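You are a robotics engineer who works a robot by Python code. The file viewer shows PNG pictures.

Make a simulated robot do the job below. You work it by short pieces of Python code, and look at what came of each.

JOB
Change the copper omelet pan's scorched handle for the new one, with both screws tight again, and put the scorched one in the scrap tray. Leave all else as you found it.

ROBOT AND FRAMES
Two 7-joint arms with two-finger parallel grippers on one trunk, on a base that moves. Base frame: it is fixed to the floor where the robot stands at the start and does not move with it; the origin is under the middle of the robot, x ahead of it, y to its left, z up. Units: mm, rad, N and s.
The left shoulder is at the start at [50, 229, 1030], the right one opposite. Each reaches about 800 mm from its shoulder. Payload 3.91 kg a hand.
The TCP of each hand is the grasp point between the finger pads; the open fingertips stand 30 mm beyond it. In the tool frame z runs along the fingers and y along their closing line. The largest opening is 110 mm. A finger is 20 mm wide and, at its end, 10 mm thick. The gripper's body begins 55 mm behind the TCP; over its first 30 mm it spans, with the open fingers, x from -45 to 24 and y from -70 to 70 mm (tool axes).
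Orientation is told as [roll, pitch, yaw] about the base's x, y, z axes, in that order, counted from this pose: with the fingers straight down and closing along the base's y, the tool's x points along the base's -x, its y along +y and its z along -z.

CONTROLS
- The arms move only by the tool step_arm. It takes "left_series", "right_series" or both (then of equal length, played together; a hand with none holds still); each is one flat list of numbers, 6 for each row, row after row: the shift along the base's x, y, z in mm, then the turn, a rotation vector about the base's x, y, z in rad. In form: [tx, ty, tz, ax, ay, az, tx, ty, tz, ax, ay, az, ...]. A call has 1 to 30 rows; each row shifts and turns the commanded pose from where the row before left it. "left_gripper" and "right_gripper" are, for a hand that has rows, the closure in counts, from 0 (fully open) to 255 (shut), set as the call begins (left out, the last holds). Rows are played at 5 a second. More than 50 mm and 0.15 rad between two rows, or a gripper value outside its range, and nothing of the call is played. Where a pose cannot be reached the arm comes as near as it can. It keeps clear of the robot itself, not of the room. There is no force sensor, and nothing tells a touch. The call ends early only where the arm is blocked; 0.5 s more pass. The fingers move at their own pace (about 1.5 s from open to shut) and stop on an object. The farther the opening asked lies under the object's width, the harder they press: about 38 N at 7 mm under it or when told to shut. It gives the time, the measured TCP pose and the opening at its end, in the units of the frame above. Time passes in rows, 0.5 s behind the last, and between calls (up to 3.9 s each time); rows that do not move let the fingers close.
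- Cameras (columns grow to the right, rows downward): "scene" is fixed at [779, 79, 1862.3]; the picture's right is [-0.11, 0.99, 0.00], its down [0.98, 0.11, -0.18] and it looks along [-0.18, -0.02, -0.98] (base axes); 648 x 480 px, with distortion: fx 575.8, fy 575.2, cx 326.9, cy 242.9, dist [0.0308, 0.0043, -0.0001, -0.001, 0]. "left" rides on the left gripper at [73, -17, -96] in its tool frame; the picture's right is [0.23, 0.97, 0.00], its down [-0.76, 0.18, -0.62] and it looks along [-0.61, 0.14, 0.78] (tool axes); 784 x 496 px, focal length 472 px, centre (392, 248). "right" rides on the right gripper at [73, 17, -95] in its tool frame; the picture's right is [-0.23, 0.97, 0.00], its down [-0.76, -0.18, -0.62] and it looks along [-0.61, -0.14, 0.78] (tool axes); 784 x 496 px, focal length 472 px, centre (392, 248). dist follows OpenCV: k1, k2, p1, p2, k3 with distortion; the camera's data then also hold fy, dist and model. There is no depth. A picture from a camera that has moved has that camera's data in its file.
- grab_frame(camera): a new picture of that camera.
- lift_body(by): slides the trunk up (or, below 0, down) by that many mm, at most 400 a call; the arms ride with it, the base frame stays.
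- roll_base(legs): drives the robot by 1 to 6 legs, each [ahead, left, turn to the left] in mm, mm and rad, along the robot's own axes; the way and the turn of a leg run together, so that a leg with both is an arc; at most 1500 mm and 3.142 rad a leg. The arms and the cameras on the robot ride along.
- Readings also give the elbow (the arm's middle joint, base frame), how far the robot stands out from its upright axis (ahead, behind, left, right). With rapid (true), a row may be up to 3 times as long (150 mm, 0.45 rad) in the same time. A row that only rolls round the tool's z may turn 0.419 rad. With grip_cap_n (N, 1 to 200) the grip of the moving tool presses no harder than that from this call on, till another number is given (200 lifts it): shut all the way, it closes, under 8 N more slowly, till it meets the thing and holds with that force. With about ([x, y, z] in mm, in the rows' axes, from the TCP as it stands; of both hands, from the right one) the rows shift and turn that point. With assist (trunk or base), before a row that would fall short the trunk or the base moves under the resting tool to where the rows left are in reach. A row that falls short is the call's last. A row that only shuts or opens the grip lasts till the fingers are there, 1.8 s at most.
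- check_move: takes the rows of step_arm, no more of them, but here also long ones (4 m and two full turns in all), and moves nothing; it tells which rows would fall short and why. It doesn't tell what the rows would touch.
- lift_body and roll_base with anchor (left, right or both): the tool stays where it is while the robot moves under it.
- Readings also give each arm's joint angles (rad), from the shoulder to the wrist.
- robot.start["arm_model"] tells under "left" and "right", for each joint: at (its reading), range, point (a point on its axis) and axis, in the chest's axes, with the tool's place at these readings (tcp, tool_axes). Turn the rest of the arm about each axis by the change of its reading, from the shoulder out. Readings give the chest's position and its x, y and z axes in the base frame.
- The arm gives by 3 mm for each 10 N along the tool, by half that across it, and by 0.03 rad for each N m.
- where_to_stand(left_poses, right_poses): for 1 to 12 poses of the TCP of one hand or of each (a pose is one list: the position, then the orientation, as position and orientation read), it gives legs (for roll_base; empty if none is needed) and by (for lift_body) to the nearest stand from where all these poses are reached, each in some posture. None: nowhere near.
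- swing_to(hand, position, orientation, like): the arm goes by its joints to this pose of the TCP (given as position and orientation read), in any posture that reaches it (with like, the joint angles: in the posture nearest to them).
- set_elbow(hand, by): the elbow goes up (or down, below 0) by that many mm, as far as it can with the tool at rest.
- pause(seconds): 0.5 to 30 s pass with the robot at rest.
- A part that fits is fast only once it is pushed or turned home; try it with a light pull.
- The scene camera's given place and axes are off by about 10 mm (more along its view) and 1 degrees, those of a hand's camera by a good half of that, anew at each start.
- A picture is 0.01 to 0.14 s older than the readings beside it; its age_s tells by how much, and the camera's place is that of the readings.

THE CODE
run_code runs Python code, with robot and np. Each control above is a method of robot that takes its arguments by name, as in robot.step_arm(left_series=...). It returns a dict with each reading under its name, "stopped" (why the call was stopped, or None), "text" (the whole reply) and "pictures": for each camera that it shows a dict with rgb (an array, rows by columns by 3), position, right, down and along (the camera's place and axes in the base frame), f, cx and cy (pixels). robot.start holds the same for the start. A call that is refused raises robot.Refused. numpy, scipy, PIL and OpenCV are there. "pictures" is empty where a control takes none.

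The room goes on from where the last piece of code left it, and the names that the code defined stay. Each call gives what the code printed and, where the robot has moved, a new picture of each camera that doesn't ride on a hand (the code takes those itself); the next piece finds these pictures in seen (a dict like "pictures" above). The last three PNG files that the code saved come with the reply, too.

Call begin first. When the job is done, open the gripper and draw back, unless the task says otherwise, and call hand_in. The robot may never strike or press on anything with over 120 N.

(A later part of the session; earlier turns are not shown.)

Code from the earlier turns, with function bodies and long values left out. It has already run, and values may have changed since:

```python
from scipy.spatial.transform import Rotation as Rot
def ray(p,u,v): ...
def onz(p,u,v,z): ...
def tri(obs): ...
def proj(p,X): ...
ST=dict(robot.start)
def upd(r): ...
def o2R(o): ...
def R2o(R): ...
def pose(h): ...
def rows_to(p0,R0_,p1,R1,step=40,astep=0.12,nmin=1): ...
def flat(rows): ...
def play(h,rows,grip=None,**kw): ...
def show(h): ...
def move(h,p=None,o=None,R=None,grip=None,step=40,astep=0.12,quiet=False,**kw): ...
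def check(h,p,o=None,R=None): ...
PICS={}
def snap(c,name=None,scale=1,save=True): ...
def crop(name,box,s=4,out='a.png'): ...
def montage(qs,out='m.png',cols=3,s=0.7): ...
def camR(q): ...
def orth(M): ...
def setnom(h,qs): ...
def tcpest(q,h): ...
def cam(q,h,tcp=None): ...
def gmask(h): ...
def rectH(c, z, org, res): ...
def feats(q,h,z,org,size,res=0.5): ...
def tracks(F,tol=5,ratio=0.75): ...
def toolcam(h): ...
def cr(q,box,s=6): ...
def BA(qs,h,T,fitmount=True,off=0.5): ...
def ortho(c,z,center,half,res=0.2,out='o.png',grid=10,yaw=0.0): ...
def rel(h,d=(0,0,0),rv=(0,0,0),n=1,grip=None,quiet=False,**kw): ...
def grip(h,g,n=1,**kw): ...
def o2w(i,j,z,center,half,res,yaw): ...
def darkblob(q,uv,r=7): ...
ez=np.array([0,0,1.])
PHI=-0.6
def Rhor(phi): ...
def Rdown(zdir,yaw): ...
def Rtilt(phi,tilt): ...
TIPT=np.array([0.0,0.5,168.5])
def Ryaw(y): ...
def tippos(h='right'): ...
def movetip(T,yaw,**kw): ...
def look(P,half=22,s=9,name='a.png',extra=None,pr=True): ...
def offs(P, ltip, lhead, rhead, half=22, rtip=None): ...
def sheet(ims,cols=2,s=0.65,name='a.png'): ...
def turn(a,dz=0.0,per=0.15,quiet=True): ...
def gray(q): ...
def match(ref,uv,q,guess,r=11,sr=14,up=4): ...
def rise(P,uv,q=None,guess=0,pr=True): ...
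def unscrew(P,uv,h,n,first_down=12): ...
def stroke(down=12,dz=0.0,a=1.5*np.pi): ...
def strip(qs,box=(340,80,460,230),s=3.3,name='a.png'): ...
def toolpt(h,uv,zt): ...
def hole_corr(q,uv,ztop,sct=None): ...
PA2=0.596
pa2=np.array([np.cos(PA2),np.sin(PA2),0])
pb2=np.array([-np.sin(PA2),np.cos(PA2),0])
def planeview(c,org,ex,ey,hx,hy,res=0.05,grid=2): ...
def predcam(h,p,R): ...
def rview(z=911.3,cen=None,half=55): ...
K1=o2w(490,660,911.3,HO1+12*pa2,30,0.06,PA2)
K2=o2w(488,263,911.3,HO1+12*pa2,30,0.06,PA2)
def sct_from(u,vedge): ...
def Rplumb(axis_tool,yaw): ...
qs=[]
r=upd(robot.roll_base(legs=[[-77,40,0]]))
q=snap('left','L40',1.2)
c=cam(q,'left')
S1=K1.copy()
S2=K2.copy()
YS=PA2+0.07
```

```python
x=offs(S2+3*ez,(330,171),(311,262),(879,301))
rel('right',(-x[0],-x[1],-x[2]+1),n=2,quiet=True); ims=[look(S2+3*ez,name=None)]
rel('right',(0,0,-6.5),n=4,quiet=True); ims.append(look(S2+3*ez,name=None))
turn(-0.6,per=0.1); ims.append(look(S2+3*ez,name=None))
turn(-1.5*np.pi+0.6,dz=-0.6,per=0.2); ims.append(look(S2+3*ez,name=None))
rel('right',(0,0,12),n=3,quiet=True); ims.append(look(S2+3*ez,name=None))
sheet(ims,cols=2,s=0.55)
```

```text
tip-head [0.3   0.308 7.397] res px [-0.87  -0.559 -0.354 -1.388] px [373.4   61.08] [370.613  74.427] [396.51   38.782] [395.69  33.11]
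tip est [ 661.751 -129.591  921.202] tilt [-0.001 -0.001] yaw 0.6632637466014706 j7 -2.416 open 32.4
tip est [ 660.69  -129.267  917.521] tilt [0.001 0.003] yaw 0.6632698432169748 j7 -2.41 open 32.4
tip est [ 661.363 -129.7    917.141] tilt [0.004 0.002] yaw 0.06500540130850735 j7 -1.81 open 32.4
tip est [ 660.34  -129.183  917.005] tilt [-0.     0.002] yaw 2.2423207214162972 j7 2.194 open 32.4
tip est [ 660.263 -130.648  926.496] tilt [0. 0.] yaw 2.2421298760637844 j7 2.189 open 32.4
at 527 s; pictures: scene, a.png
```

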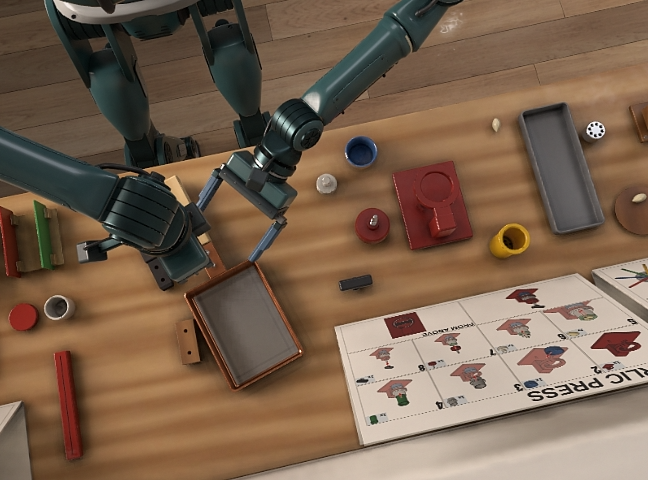

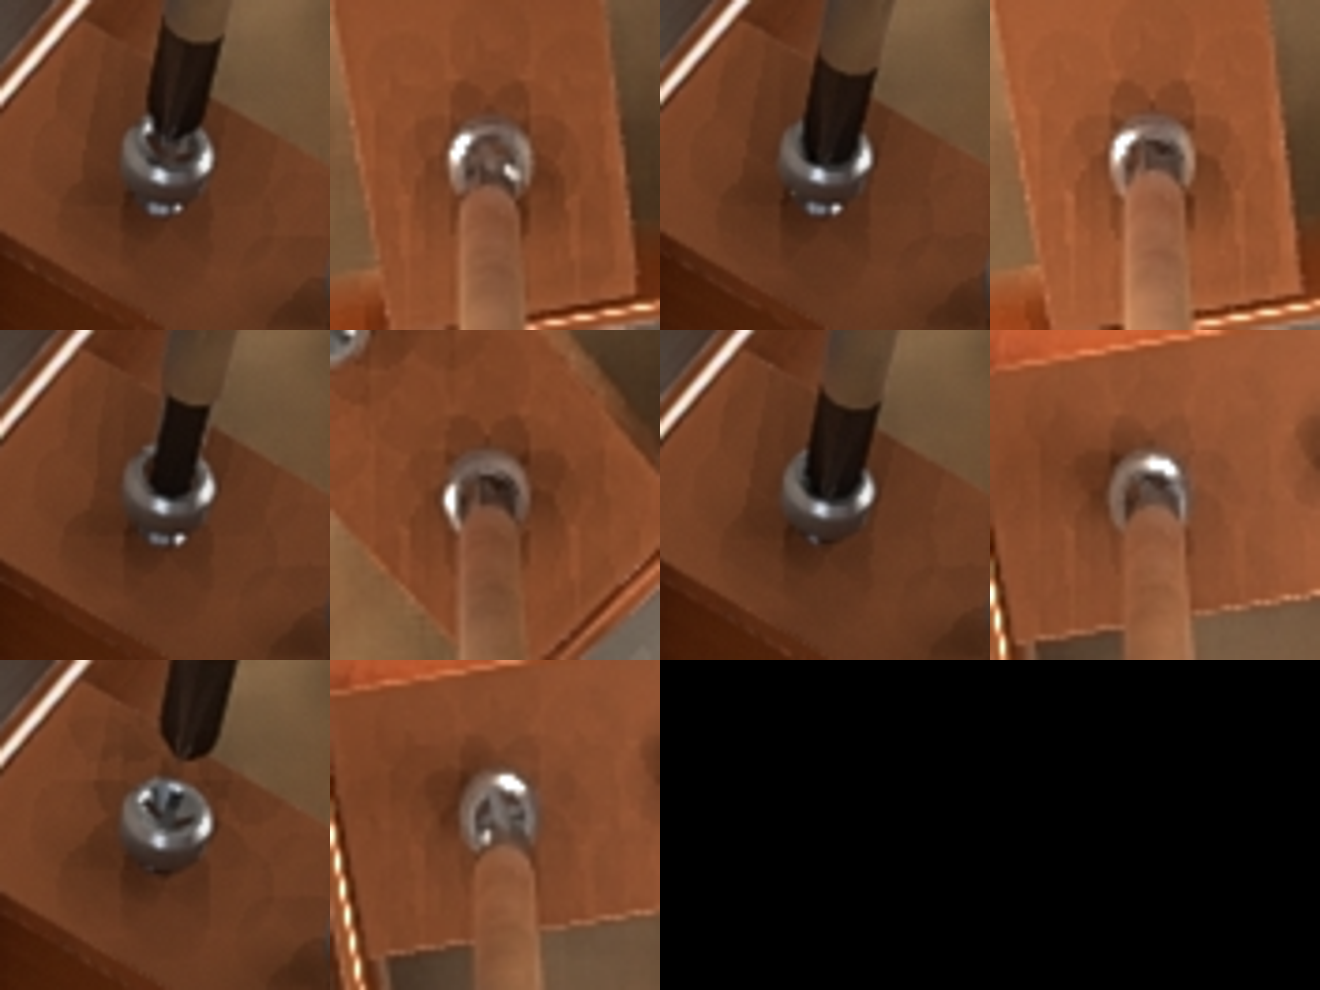

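```python
REF2=PICS['L40']; u1=np.array([424.0,111.0]); u2=np.array([369.5,80.0]); uc=np.array([464.,113.]); up=np.array([311.,88.])
def height(P,uv,q=None,guess=0):
    q=q or PICS['ql']; c=cam(q,'left'); jz=proj(c,P+ez)-proj(c,P)
    cc,m0=match(REF2,uc,q,uc,r=8,sr=10); c2,m2=match(REF2,up,q,up,r=10,sr=10)
    w=0.7 if uv is u1 else 0.35; sh=w*(cc-uc)+(1-w)*(c2-up)
    a,m=match(REF2,uv-[0,2],q,uv-[0,2]+sh+jz*guess,r=9,sr=8); d=a-(uv-[0,2])-sh
    h=d@jz/(jz@jz); print('drop %.2f'%-h,'side %.1f'%(np.cross(np.r_[jz,0],np.r_[d,0])[2]/np.linalg.norm(jz)),'shifts',cc-uc,c2-up,'q %.2f %.2f %.2f'%(m0,m2,m)); return -h
height(S2,u2); height(S1,u1)
def screwin(P,uv,n,h=0.6):
    ims=[]
    for k in range(n):
        turn(1.5*np.pi,per=0.35); ims.append(look(P+2*ez,name=None,pr=False)[:,:600])
        rel('right',(0,0,-12),n=4,quiet=True); ims.append(look(P+2*ez,name=None)[:,:600])
        turn(-1.5*np.pi,dz=-0.6,per=0.2); ims.append(look(P+2*ez,name=None)[:,:600])
        rel('right',(0,0,12),n=3,quiet=True); ims.append(look(P+2*ez,name=None,pr=False)[:,:600])
        h2=height(P,uv,guess=-h)
        if abs(h2-h-0.6)>0.45: print('STOP'); h=h2; break
        h=h2
    sheet(ims,cols=4,s=0.55); return h
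h2=screwin(S2,u2,3)
```

```text
drop 0.70 side 0.0 shifts [-0.25 -0.5 ] [-0.25 -0.75] q 0.98 0.99 0.96
drop -0.13 side -0.1 shifts [-0.25 -0.5 ] [-0.25 -0.75] q 0.98 0.99 0.96
tip est [ 659.383 -129.339  917.519] tilt [-0.001  0.006] yaw 0.6629828224068204 j7 -2.405 open 32.4
tip est [ 660.218 -129.831  915.86 ] tilt [-0.004  0.   ] yaw 2.234655754163958 j7 2.201 open 32.4
drop 1.33 side -0.2 shifts [ 0.25 -1.  ] [ 0.   -0.75] q 0.97 0.99 0.95
tip est [ 660.482 -129.642  915.548] tilt [-0.002  0.008] yaw 0.6723776768278751 j7 -2.417 open 32.4
tip est [ 660.502 -130.26   915.544] tilt [-0.    -0.002] yaw 2.236420907623482 j7 2.215 open 32.4
drop 1.94 side -0.3 shifts [-0.5  -0.25] [-0.25 -0.25] q 0.98 0.99 0.92
tip est [ 660.566 -129.827  916.246] tilt [-0.001  0.003] yaw 0.6689826215761911 j7 -2.417 open 32.4
tip est [ 661.244 -129.955  915.076] tilt [ 0.    -0.002] yaw 2.243667017711661 j7 2.21 open 32.4
drop 2.68 side -0.2 shifts [ 0. -1.] [ 0.25 -1.  ] q 0.99 0.99 0.92
at 558 s; pictures: scene, a.png
```

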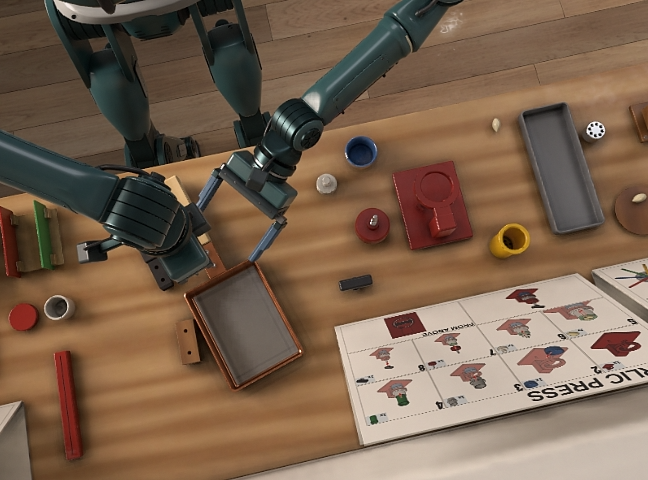

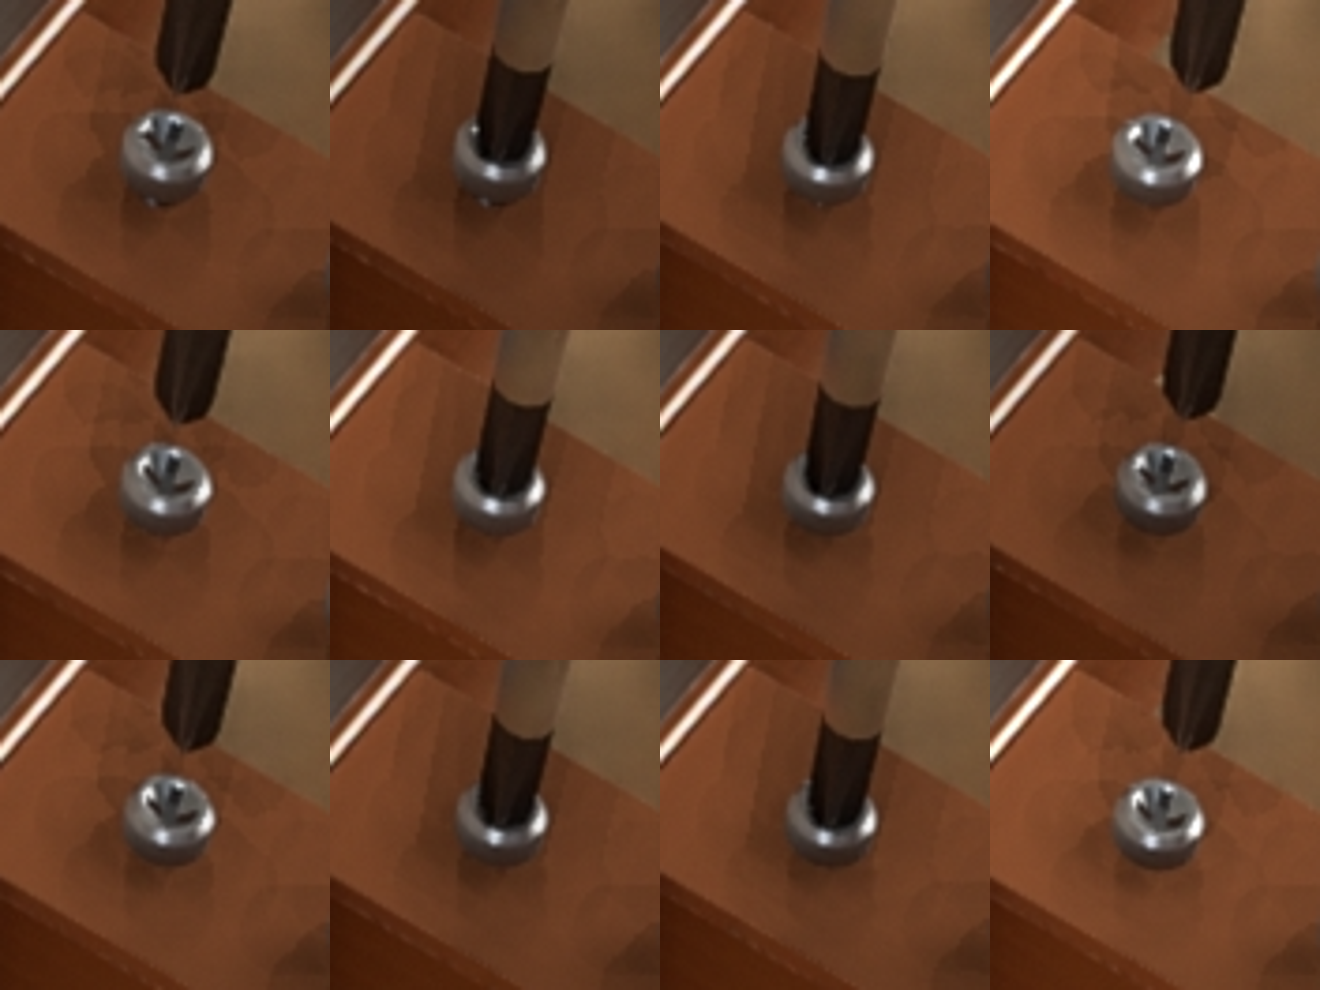

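```python
rel('right',(0,0,4),quiet=True)
rel('right',S1-S2,n=2,quiet=True)
turn(1.5*np.pi,per=0.35)
rel('right',(0,0,-3),n=1,quiet=True)
look(S1+3*ez);
```

```text
tip est [ 641.217 -143.415  927.248] tilt [-0.004  0.005] yaw 0.6683746553579089 j7 -2.328 open 32.4
at 564 s; pictures: scene, a.png
```

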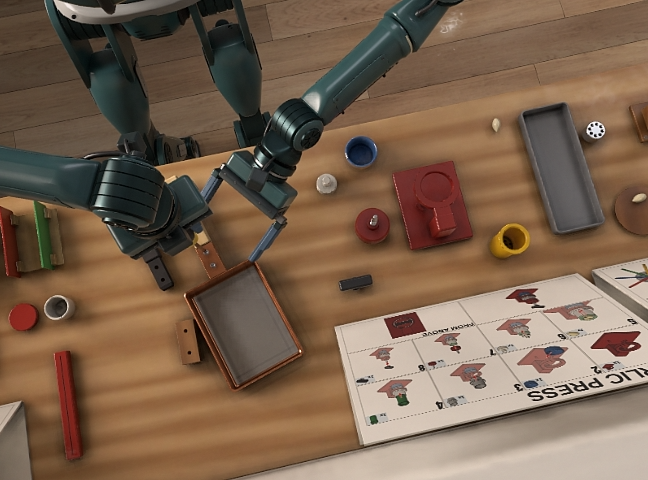

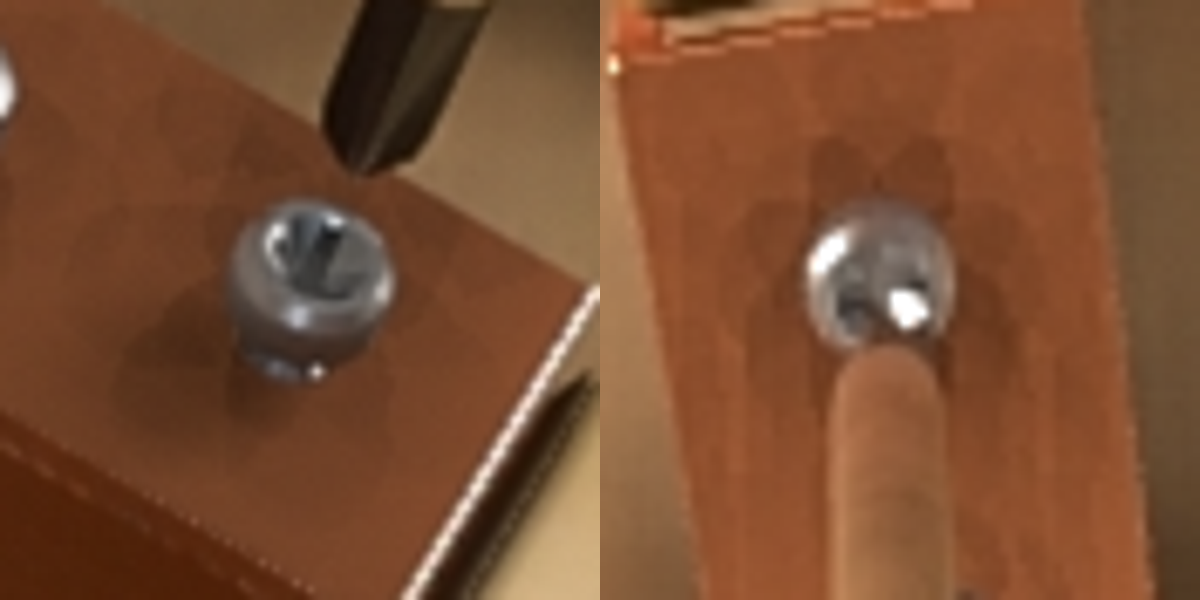

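```python
x=offs(S1+3*ez,(361,177),(320,254),(880,287))
rel('right',(-x[0],-x[1],-x[2]+1),n=2,quiet=True); ims=[look(S1+3*ez,name=None)]
rel('right',(0,0,-6.5),n=4,quiet=True); ims.append(look(S1+3*ez,name=None))
turn(-0.6,per=0.1); 
turn(-1.5*np.pi+0.6,dz=-0.6,per=0.2); ims.append(look(S1+3*ez,name=None))
rel('right',(0,0,12),n=3,quiet=True); ims.append(look(S1+3*ez,name=None))
sheet(ims,cols=2,s=0.55,name='b.png')
h1=height(S1,u1)
if abs(h1-0.6)<0.4: h1=screwin(S1,u1,3,h1)
```

```text
tip-head [-0.559  0.576  8.416] res px [-0.917 -0.882 -0.033 -1.719] px [431.947  95.96 ] [425.933 107.253] [396.51   38.782] [394.8   33.57]
tip est [ 641.352 -143.284  921.337] tilt [-0.003  0.005] yaw 0.6680461706476776 j7 -2.327 open 32.4
tip est [ 640.635 -143.382  917.615] tilt [-0.003  0.005] yaw 0.6679735333546319 j7 -2.325 open 32.4
tip est [ 641.35  -143.814  917.071] tilt [-0.004  0.003] yaw 2.247586579362875 j7 2.288 open 32.4
tip est [ 640.289 -145.549  925.912] tilt [-0.004 -0.007] yaw 2.2473722992536445 j7 2.281 open 32.4
drop 0.65 side -0.1 shifts [ 0.25 -0.75] [ 0.5 -0.5] q 0.97 0.99 0.94
tip est [ 640.809 -143.446  916.311] tilt [-0.004  0.005] yaw 0.6704780109271287 j7 -2.328 open 32.4
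tip est [ 640.115 -144.555  916.65 ] tilt [-0.004  0.001] yaw 2.2442550521630613 j7 2.309 open 32.4
drop 1.24 side 0.2 shifts [ 0.   -0.75] [ 0.   -0.25] q 0.98 0.98 0.95
tip est [ 640.55  -143.997  916.801] tilt [-0.002  0.004] yaw 0.6718552627731237 j7 -2.325 open 32.4
tip est [ 640.421 -144.061  916.357] tilt [-0.006  0.006] yaw 2.238277797020845 j7 2.321 open 32.4
drop 1.75 side -0.2 shifts [ 0.25 -1.  ] [ 0.25 -0.5 ] q 0.98 0.98 0.90
tip est [ 641.676 -143.633  915.66 ] tilt [0.    0.003] yaw 0.6683721062273331 j7 -2.318 open 32.4
tip est [ 640.493 -144.48   915.19 ] tilt [-0.005  0.   ] yaw 2.2385032271814875 j7 2.332 open 32.4
drop 2.40 side -0.1 shifts [ 0.25 -1.25] [ 0.25 -0.5 ] q 0.99 0.98 0.88
at 604 s; pictures: scene, b.png, a.png
```

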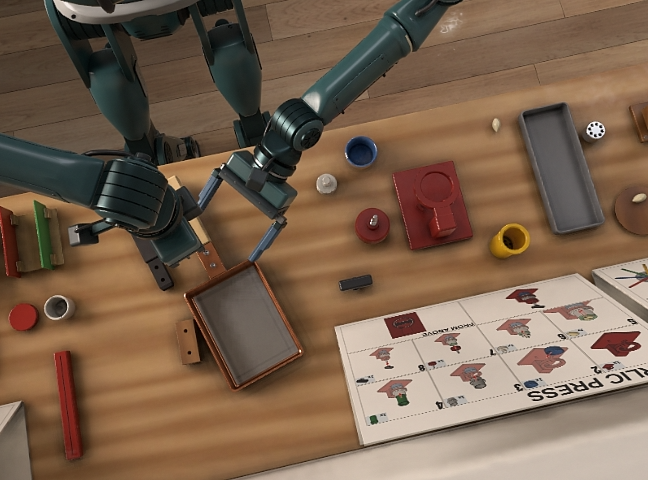

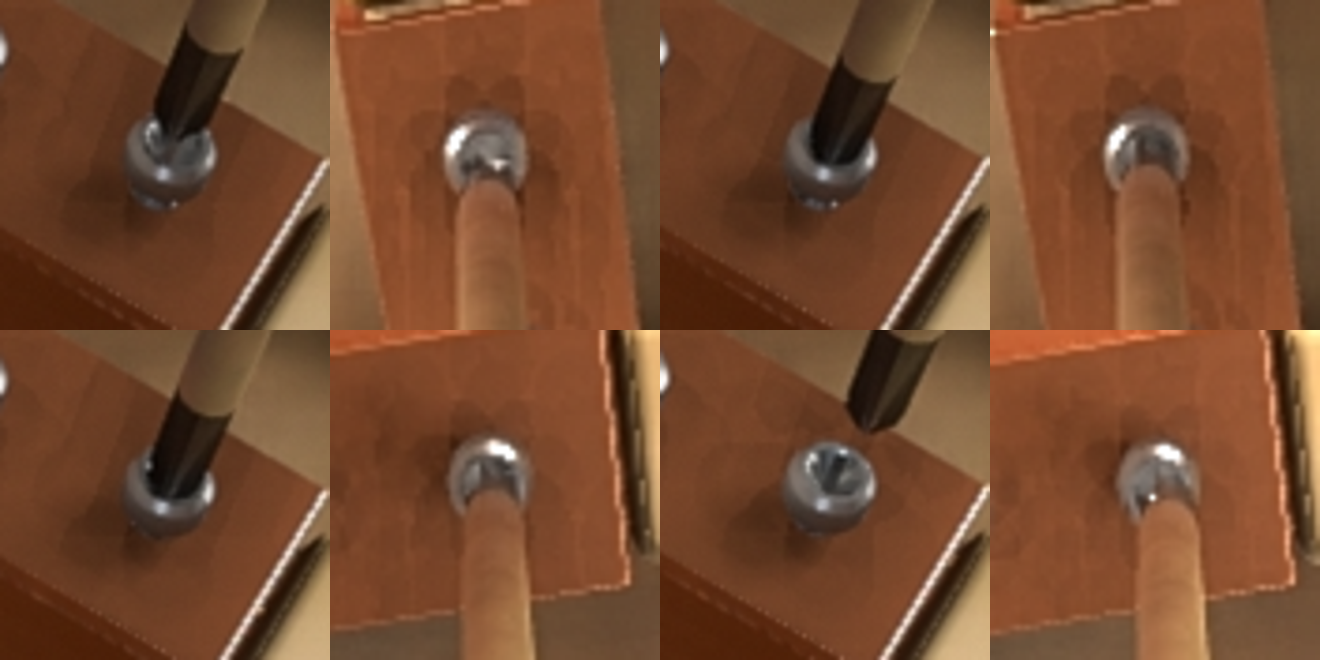

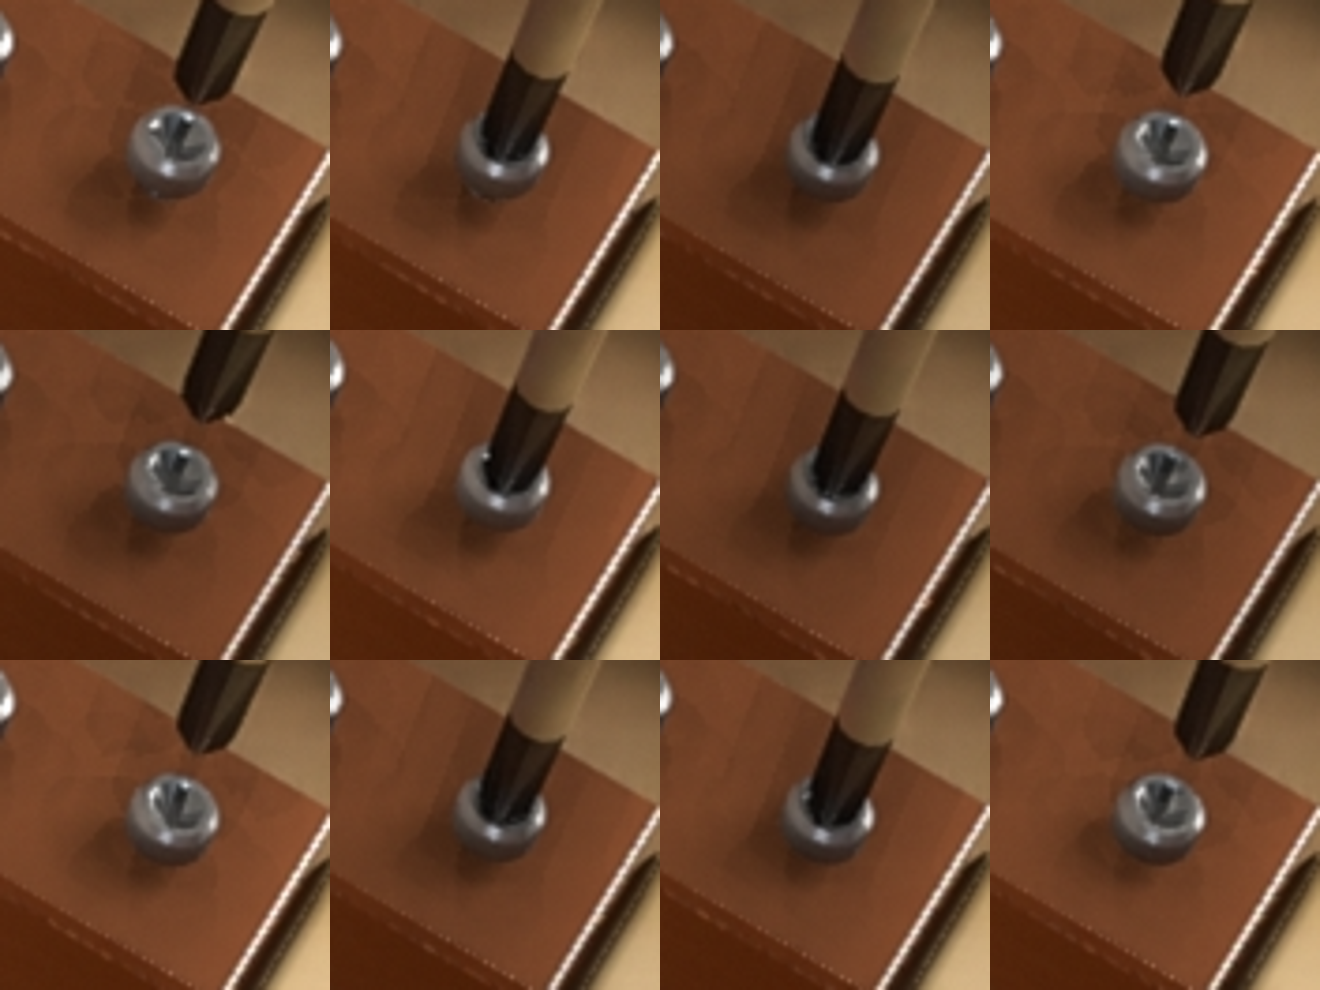

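```python
def monitor(ref,refR):
    ql,qr=PICS['ql'],PICS['qr']
    a,_=match(ref,(212,190),ql,(212,190),r=14,sr=25,up=2) if False else match(ref,(232,195),ql,(232,195),r=14,sr=20)
    b,_=match(ref,(738,296),ql,(738,296),r=12,sr=25)
    s,_=match(ref,(531,41),ql,(531,41),r=12,sr=8)
    hh,_=match(refR,(377,220),qr,(377,220),r=22,sr=20)
    s=s-(531,41)
    return a-(232,195)-s,b-(738,296)-s,hh-(377,220)
def tighten(P,nmax,step=0.262,stop_px=4):
    look(P,name=None); ref,refR=PICS['ql'],PICS['qr']; y0=R2o(tcpest(refR,'right')[1])[2]; ims=[]
    for k in range(1,nmax+1):
        turn(-step,dz=-0.033*step/0.262,per=0.09); im=look(P,name=None,pr=False); ims.append(im)
        p,R=tcpest(PICS['qr'],'right'); lag=(R2o(R)[2]-(y0-k*step)+np.pi)%(2*np.pi)-np.pi
        a,b,hh=monitor(ref,refR)
        print(k,'z %.1f lag %.3f'%((p+R@TIPT)[2],lag),'corner',a,'tail',b,'slip',hh,'open',ST['right_opening'])
        if np.linalg.norm(b)>stop_px or np.linalg.norm(hh)>2.5: break
    sheet(ims[-8:],cols=2,s=0.5); return k
turn(1.5*np.pi,per=0.35); rel('right',(0,0,-12.5),n=4,quiet=True)
k=tighten(S1,18)
```

```text
tip est [ 641.313 -143.398  914.694] tilt [-0.004  0.005] yaw 0.6785197351412424 j7 -2.328 open 32.4
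1 z 914.9 lag -0.004 corner [0.   0.25] tail [0.25 0.25] slip [0. 0.] open 32.4
2 z 915.4 lag -0.005 corner [-0.25  0.  ] tail [0. 0.] slip [0.25 0.  ] open 32.4
3 z 915.0 lag 0.001 corner [-0.25  0.  ] tail [0. 0.] slip [0.   0.25] open 32.4
4 z 915.4 lag -0.001 corner [ 0.25 -0.25] tail [ 0.   -0.25] slip [0.   0.25] open 32.4
5 z 914.7 lag -0.003 corner [-0.25  0.  ] tail [0.25 0.25] slip [0.   0.25] open 32.4
6 z 915.7 lag 0.001 corner [-0.25  0.  ] tail [0. 0.] slip [0.   0.25] open 32.4
7 z 914.9 lag -0.003 corner [0. 0.] tail [-0.25 -0.25] slip [0.25 0.  ] open 32.4
8 z 914.7 lag -0.006 corner [0. 0.] tail [0.25 0.25] slip [0.25 0.  ] open 32.4
9 z 915.4 lag -0.000 corner [ 0.   -0.25] tail [0. 0.] slip [0.   0.25] open 32.4
10 z 914.0 lag -0.003 corner [-0.25  0.  ] tail [0. 0.] slip [0.25 0.  ] open 32.4
11 z 914.5 lag -0.002 corner [0.25 0.  ] tail [0.25 0.  ] slip [ 0.75 -0.25] open 32.4
12 z 915.0 lag 0.006 corner [0. 0.] tail [ 0.   -0.25] slip [ 0.5  -0.25] open 32.4
13 z 914.9 lag 0.010 corner [ -5.75 -10.5 ] tail [-5.5 26. ] slip [ 0.5  -0.25] open 32.4
at 621 s; pictures: scene, a.png
```

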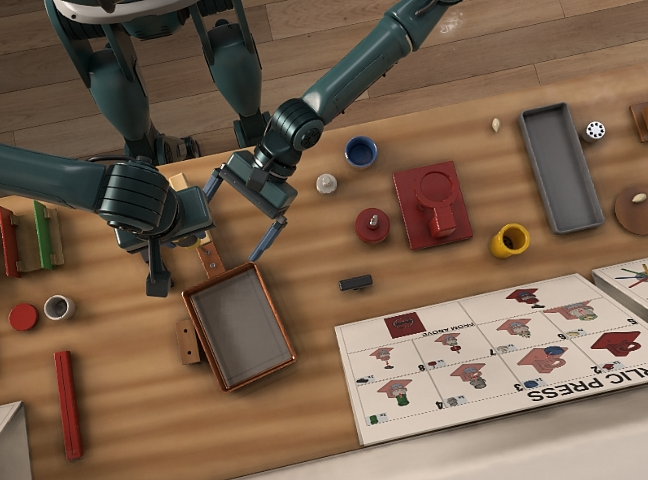

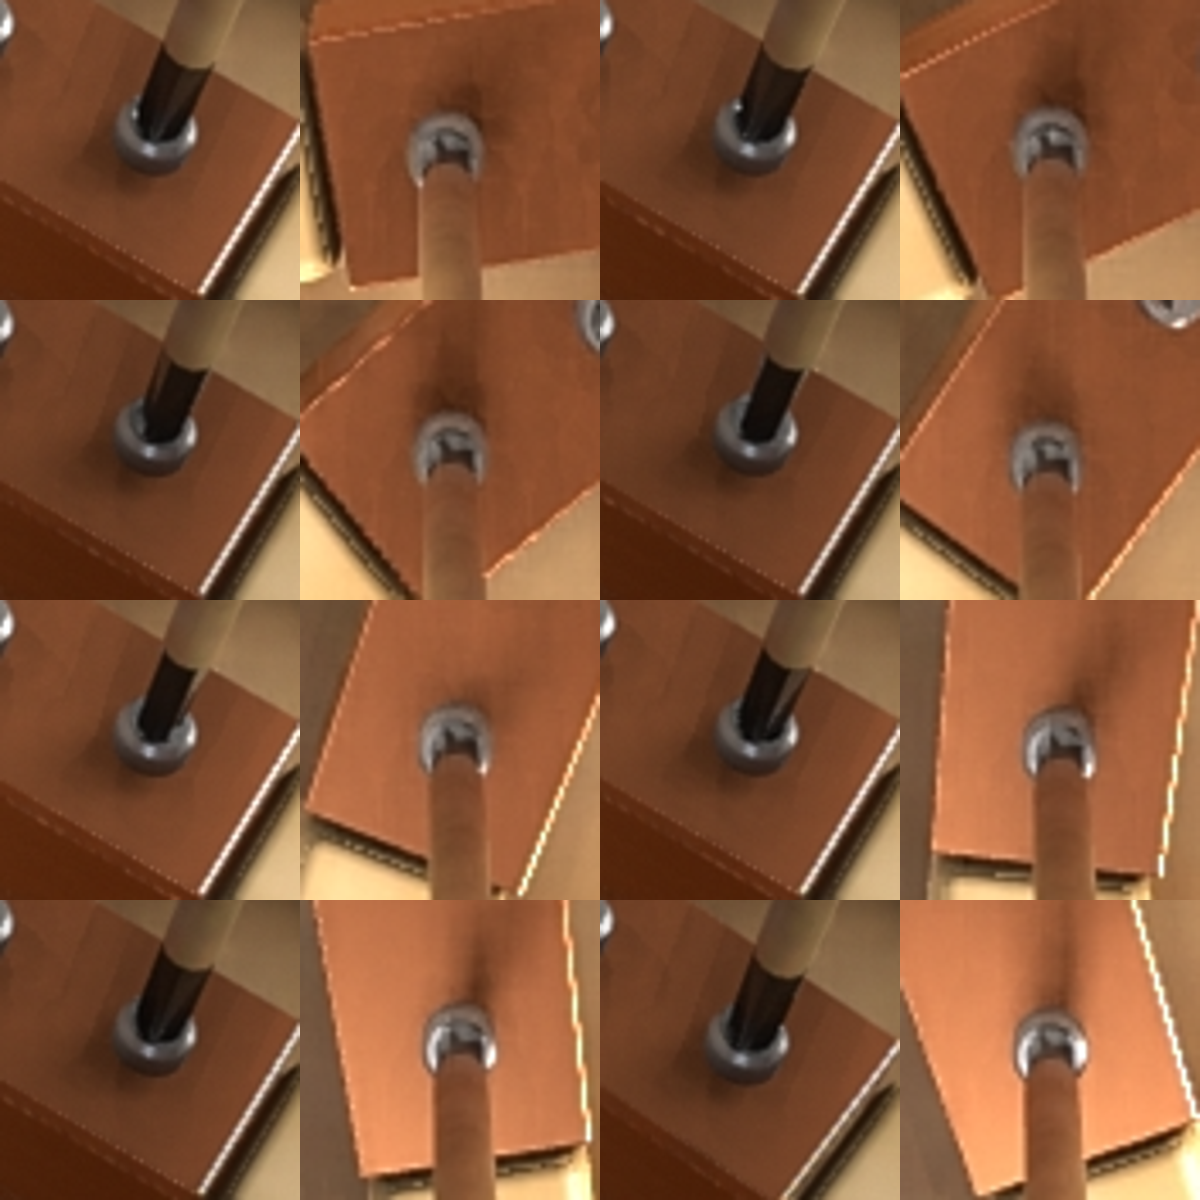

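```python
turn(0.03); rel('right',(0,0,13),n=3,quiet=True)
look(S1,name=None); YAW1=R2o(tcpest(PICS['qr'],'right')[1])[2]
c=cam(PICS['ql'],'left')
ortho(c,911.3,S1-30*pa2,90,0.15,'o.png',yaw=PA2,grid=10)
ortho(c,916.5,(S1+S2)/2,20,0.05,'b.png',yaw=PA2,grid=5)
rel('right',(0,0,50),n=2,quiet=True)
```

```text
tip est [ 644.129 -146.785  926.634] tilt [ 0.004 -0.004] yaw -2.701912807821595 j7 1.021 open 32.4
at 624 s; pictures: scene, o.png, b.png
```

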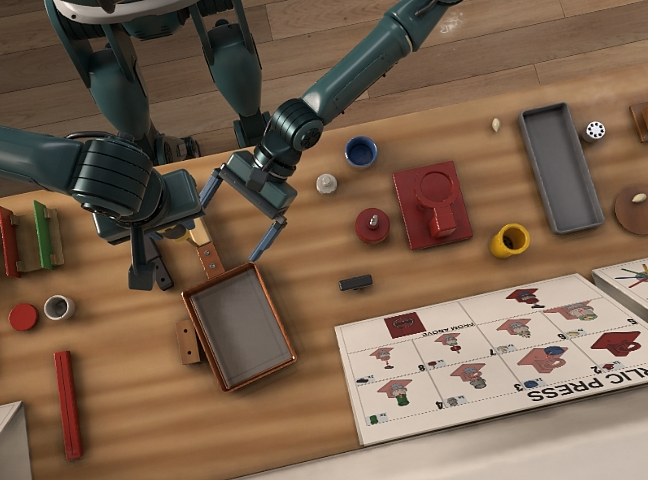

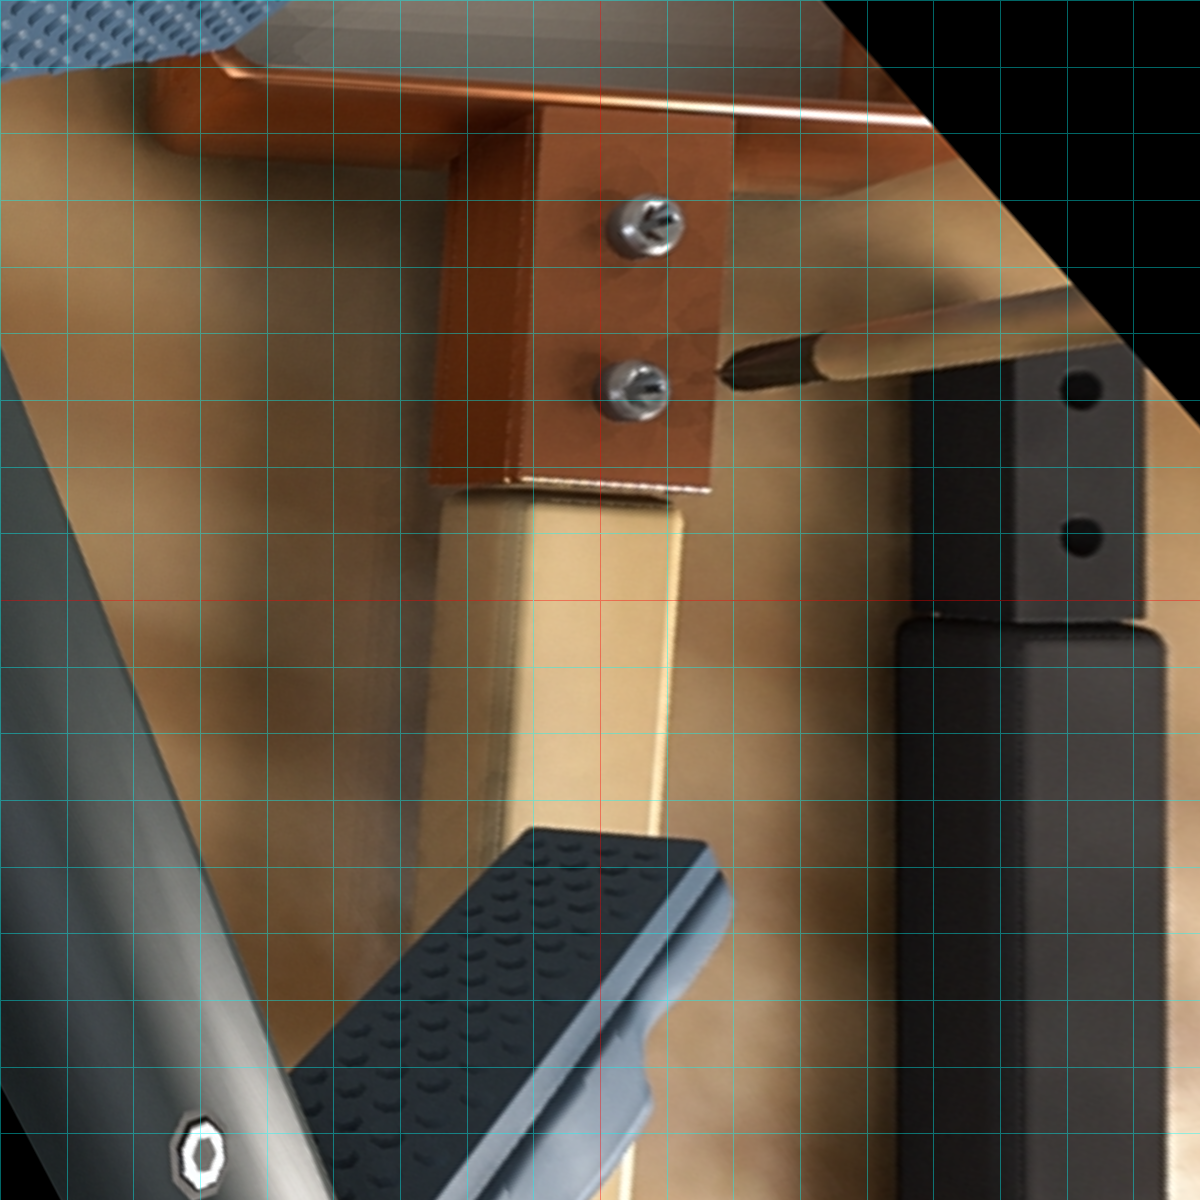

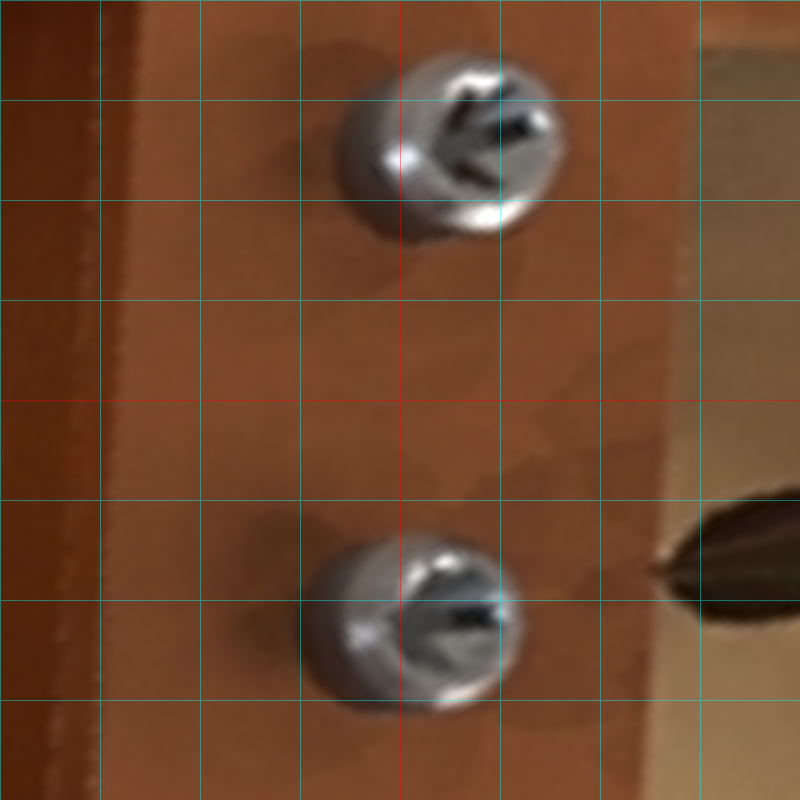

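```python
move('right',[700,-340,1180],[0,0,-1.3])
move('left',[574,-86,1030],R=Rtilt(-0.6,0.8),quiet=True)
move('left',[560,-110,1060],[0,0,PHI+np.pi],quiet=True)
move('left',[580,-180,1040],[0,0,0.528],grip=125)
qa=snap('left','qa',save=False)
PA3=0.528; pa3=np.array([np.cos(PA3),np.sin(PA3),0]); pb3=np.array([-np.sin(PA3),np.cos(PA3),0])
Q1=S1+1*pa2-3.2*pb2
ortho(cam(qa,'left'),911,Q1-40*pa3,90,0.2,'o.png',yaw=PA3,grid=10)
RB=Rot.from_rotvec(-0.7*pb3).as_matrix()@Ryaw(PA3)
GB=Q1-100*pa3; GB[2]=915
check('left',GB,R=RB)
```

```text
right [699.1, -340.4, 1179.1] [0.004, -0.002, -1.298] open 32.4 j [1.927, 0.621, -1.541, 1.52, -1.292, 1.817, -0.576] elb [594.9, -612.1, 1290.2] t 626.6
left [578.2, -179.8, 1041.6] [-0.002, 0.003, 0.527] open 55.8 j [1.55, 0.323, -1.452, 1.717, -1.573, 1.682, -1.552] elb [414.7, 69.9, 1196.5] t 633.5
every row is in reach
at 633 s; pictures: scene, o.png
```

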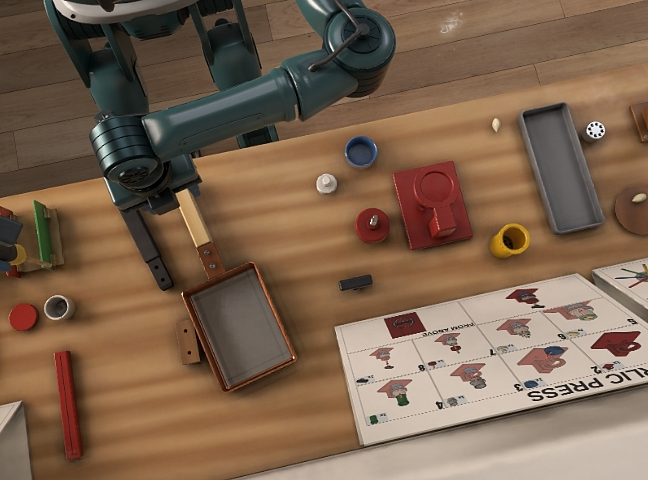

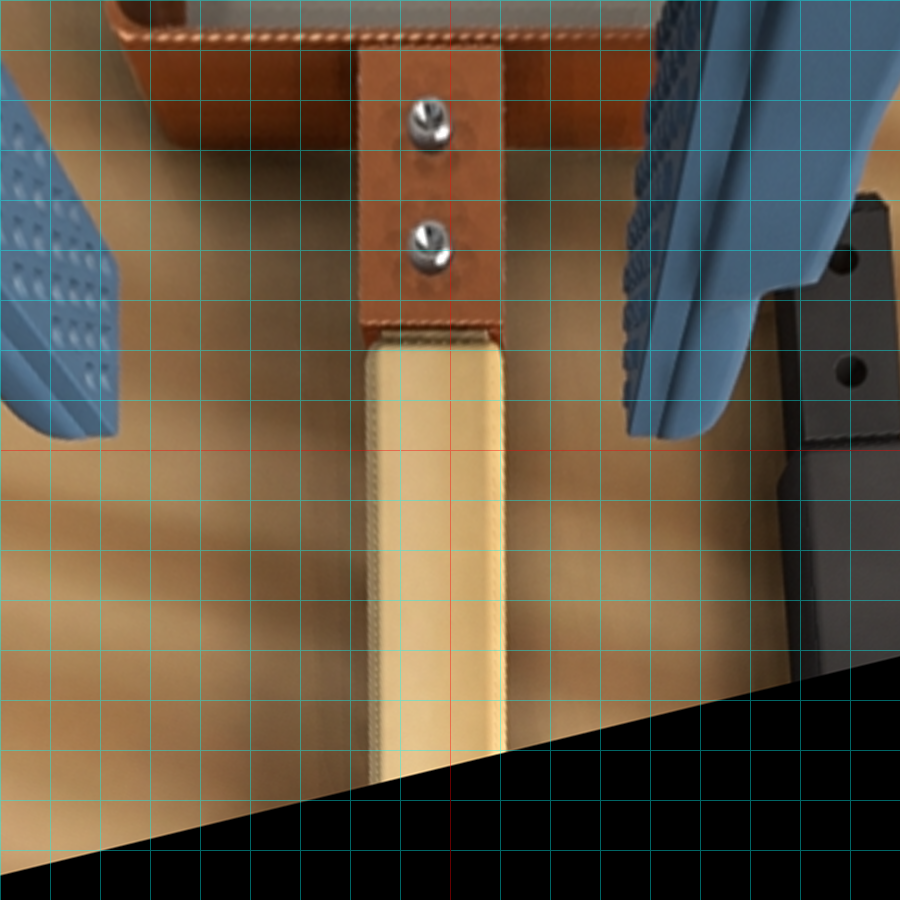

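```python
Q1=Q1+3.8*pb3
PA3=0.54; pa3=np.array([np.cos(PA3),np.sin(PA3),0]); pb3=np.array([-np.sin(PA3),np.cos(PA3),0])
RB=Rot.from_rotvec(-0.7*pb3).as_matrix()@Ryaw(PA3)
GB=Q1-100*pa3-0.2*pb3; GB[2]=915
move('left',GB+[0,0,70],R=RB,step=25)
move('left',GB+[0,0,30],R=RB,step=15)
p,R=tcpest(snap('left','qa',save=False),'left')
rel('left',GB-p,n=4)
qa=snap('left','qa',1.2)
```

```text
left [557.2, -195.5, 982.8] [-0.009, -0.702, 0.548] open 55.8 j [1.56, 0.192, -1.815, 2.096, -2.295, 1.747, -0.998] elb [437.0, 36.4, 1193.5] t 635.2
left [555.1, -191.9, 945.3] [0.01, -0.694, 0.536] open 55.8 j [1.503, 0.183, -1.895, 2.059, -2.372, 1.703, -0.976] elb [435.4, 32.6, 1177.0] t 636.2
left [555.9, -194.5, 916.2] [0.009, -0.696, 0.537] open 55.8 j [1.454, 0.162, -1.953, 2.011, -2.433, 1.667, -0.953] elb [439.0, 27.5, 1157.2] t 637.5
at 637 s; pictures: scene, qa.png
```

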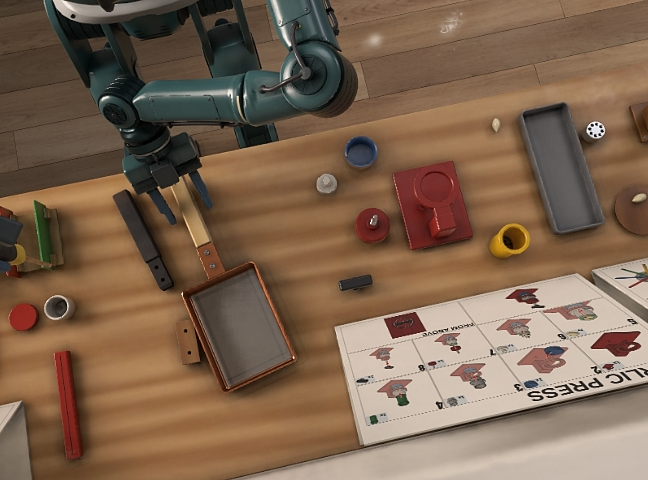

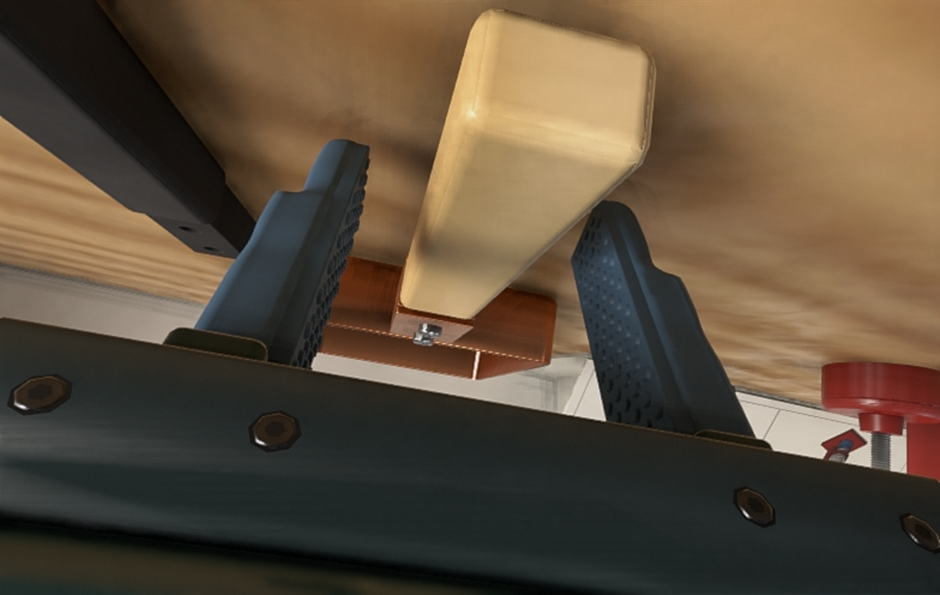

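```python
grip('left',255,grip_cap_n=200); grip('left',255)
p,R=pose('left'); ab=Q1-p; ab[2]=0
rel('left',-1.5*pa3,(0,0,0.052),n=6,about=[float(x) for x in ab])
S1=Q1-1.5*pa3; S1[2]=915.1; PA4=PA3+0.052; pa4=np.array([np.cos(PA4),np.sin(PA4),0]); pb4=np.array([-np.sin(PA4),np.cos(PA4),0]); S2=S1+24*pa4
movetip([670,-200,1000],-0.95)
movetip(S1+[0,0,45],-0.95,step=25)
movetip(S1+[0,0,12],-0.95,step=12)
look(S1);
ortho(cam(PICS['qr'],'right'),916.5,(S1+S2)/2,25,0.06,'o.png',yaw=PA4,grid=5);
```

```text
left [556.1, -194.5, 916.0] [0.009, -0.698, 0.537] open 27.6 j [1.454, 0.162, -1.953, 2.011, -2.433, 1.667, -0.953] elb [439.0, 27.5, 1157.2] t 638.2
left [556.1, -194.5, 916.0] [0.011, -0.696, 0.536] open 27.3 j [1.454, 0.161, -1.953, 2.011, -2.433, 1.667, -0.953] elb [439.0, 27.5, 1157.2] t 638.5
left [558.0, -200.3, 914.4] [0.009, -0.696, 0.578] open 27.3 j [1.442, 0.131, -1.937, 1.977, -2.412, 1.696, -0.927] elb [441.3, 17.0, 1150.7] t 640.2
right [669.7, -198.7, 1167.5] [-0.006, 0.003, -0.946] open 32.4 j [1.869, 0.208, -1.515, 1.236, -1.325, 1.778, -0.803] elb [599.4, -483.9, 1292.8] t 641.5
right [640.3, -143.5, 1129.6] [0.004, 0.002, -0.948] open 32.4 j [1.813, 0.063, -1.541, 1.189, -1.363, 1.7, -0.719] elb [588.5, -435.5, 1275.6] t 642.6
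right [640.6, -143.2, 1095.5] [-0.002, -0.007, -0.947] open 32.4 j [1.761, 0.068, -1.574, 1.22, -1.398, 1.651, -0.707] elb [597.0, -436.1, 1256.6] t 643.8
tip est [ 641.333 -144.249  926.564] tilt [ 0.002 -0.007] yaw -0.9473827454638727 j7 -0.707 open 32.4
at 644 s; pictures: scene, a.png, o.png
```

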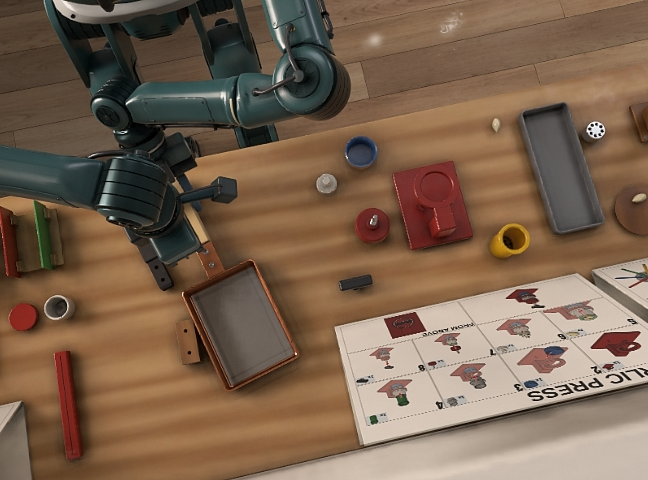

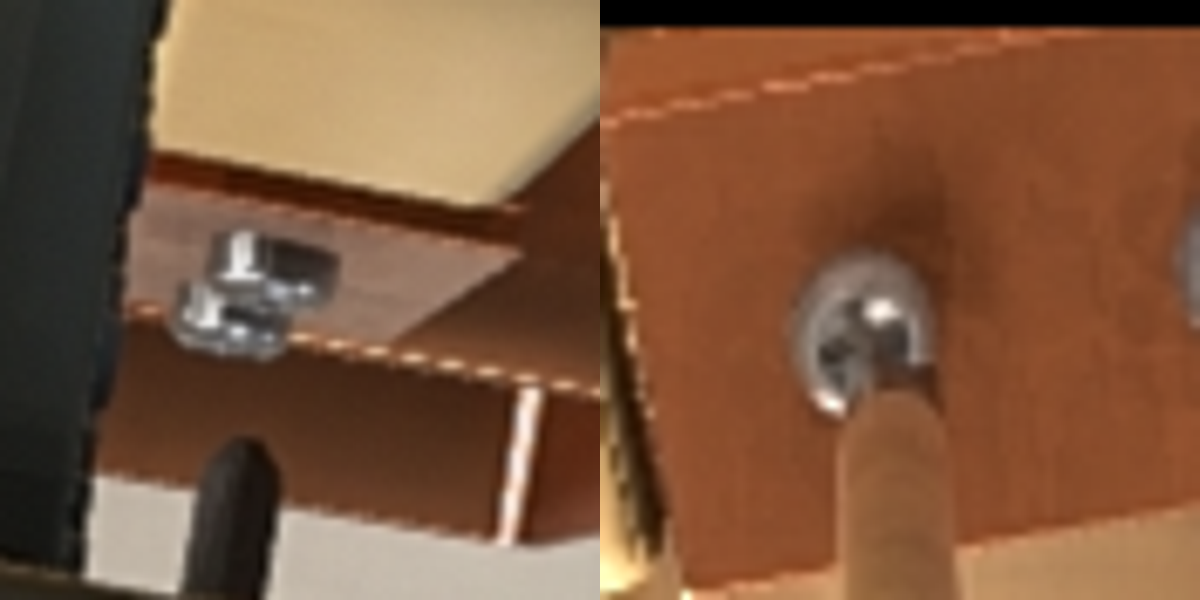

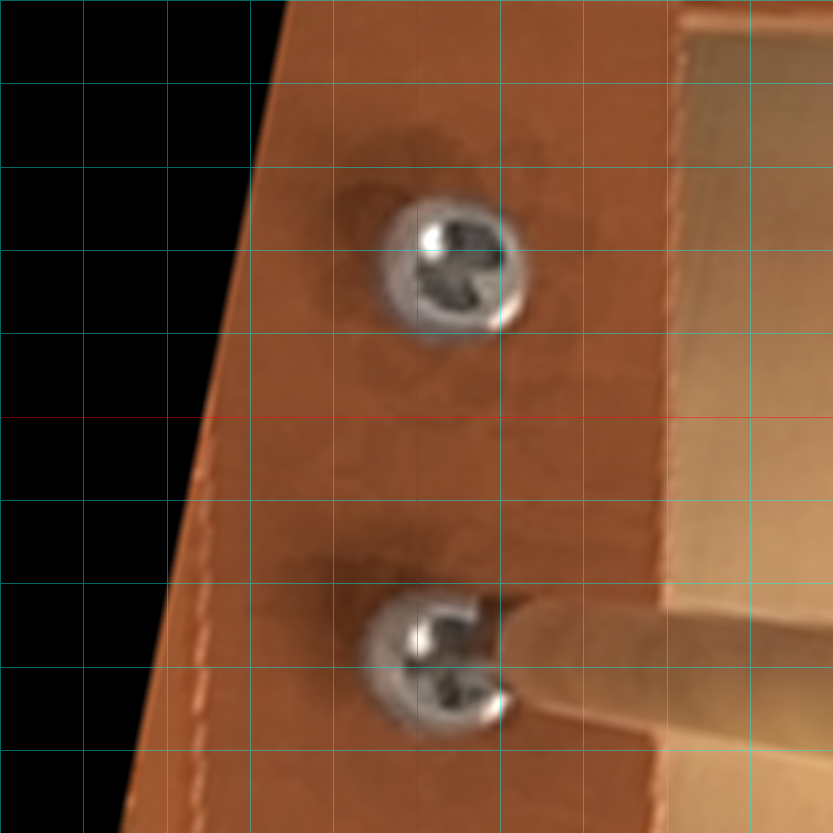

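```python
x=offs(S1,(248,437),(272,287),(868,346))
S1=o2w(452,661,916.5,(S1+S2)/2,25,0.06,PA4); S1[2]=915.1
PA4=0.552; pa4=np.array([np.cos(PA4),np.sin(PA4),0]); pb4=np.array([-np.sin(PA4),np.cos(PA4),0]); S2=S1+24*pa4
rel('right',(-x[0],-x[1],-x[2]+2.5),n=3,quiet=True); look(S1);
```

```text
tip-head [ 1.667  1.379 10.036] res px [-0.173  0.011 -0.062 -0.18 ] px [355.373 300.093] [358.893 278.093] [396.51   38.782] [392.48  35.06]
tip est [ 639.446 -144.731  919.467] tilt [ 0.004 -0.007] yaw -0.9475052839596105 j7 -0.695 open 32.4
at 645 s; pictures: scene, a.png
```

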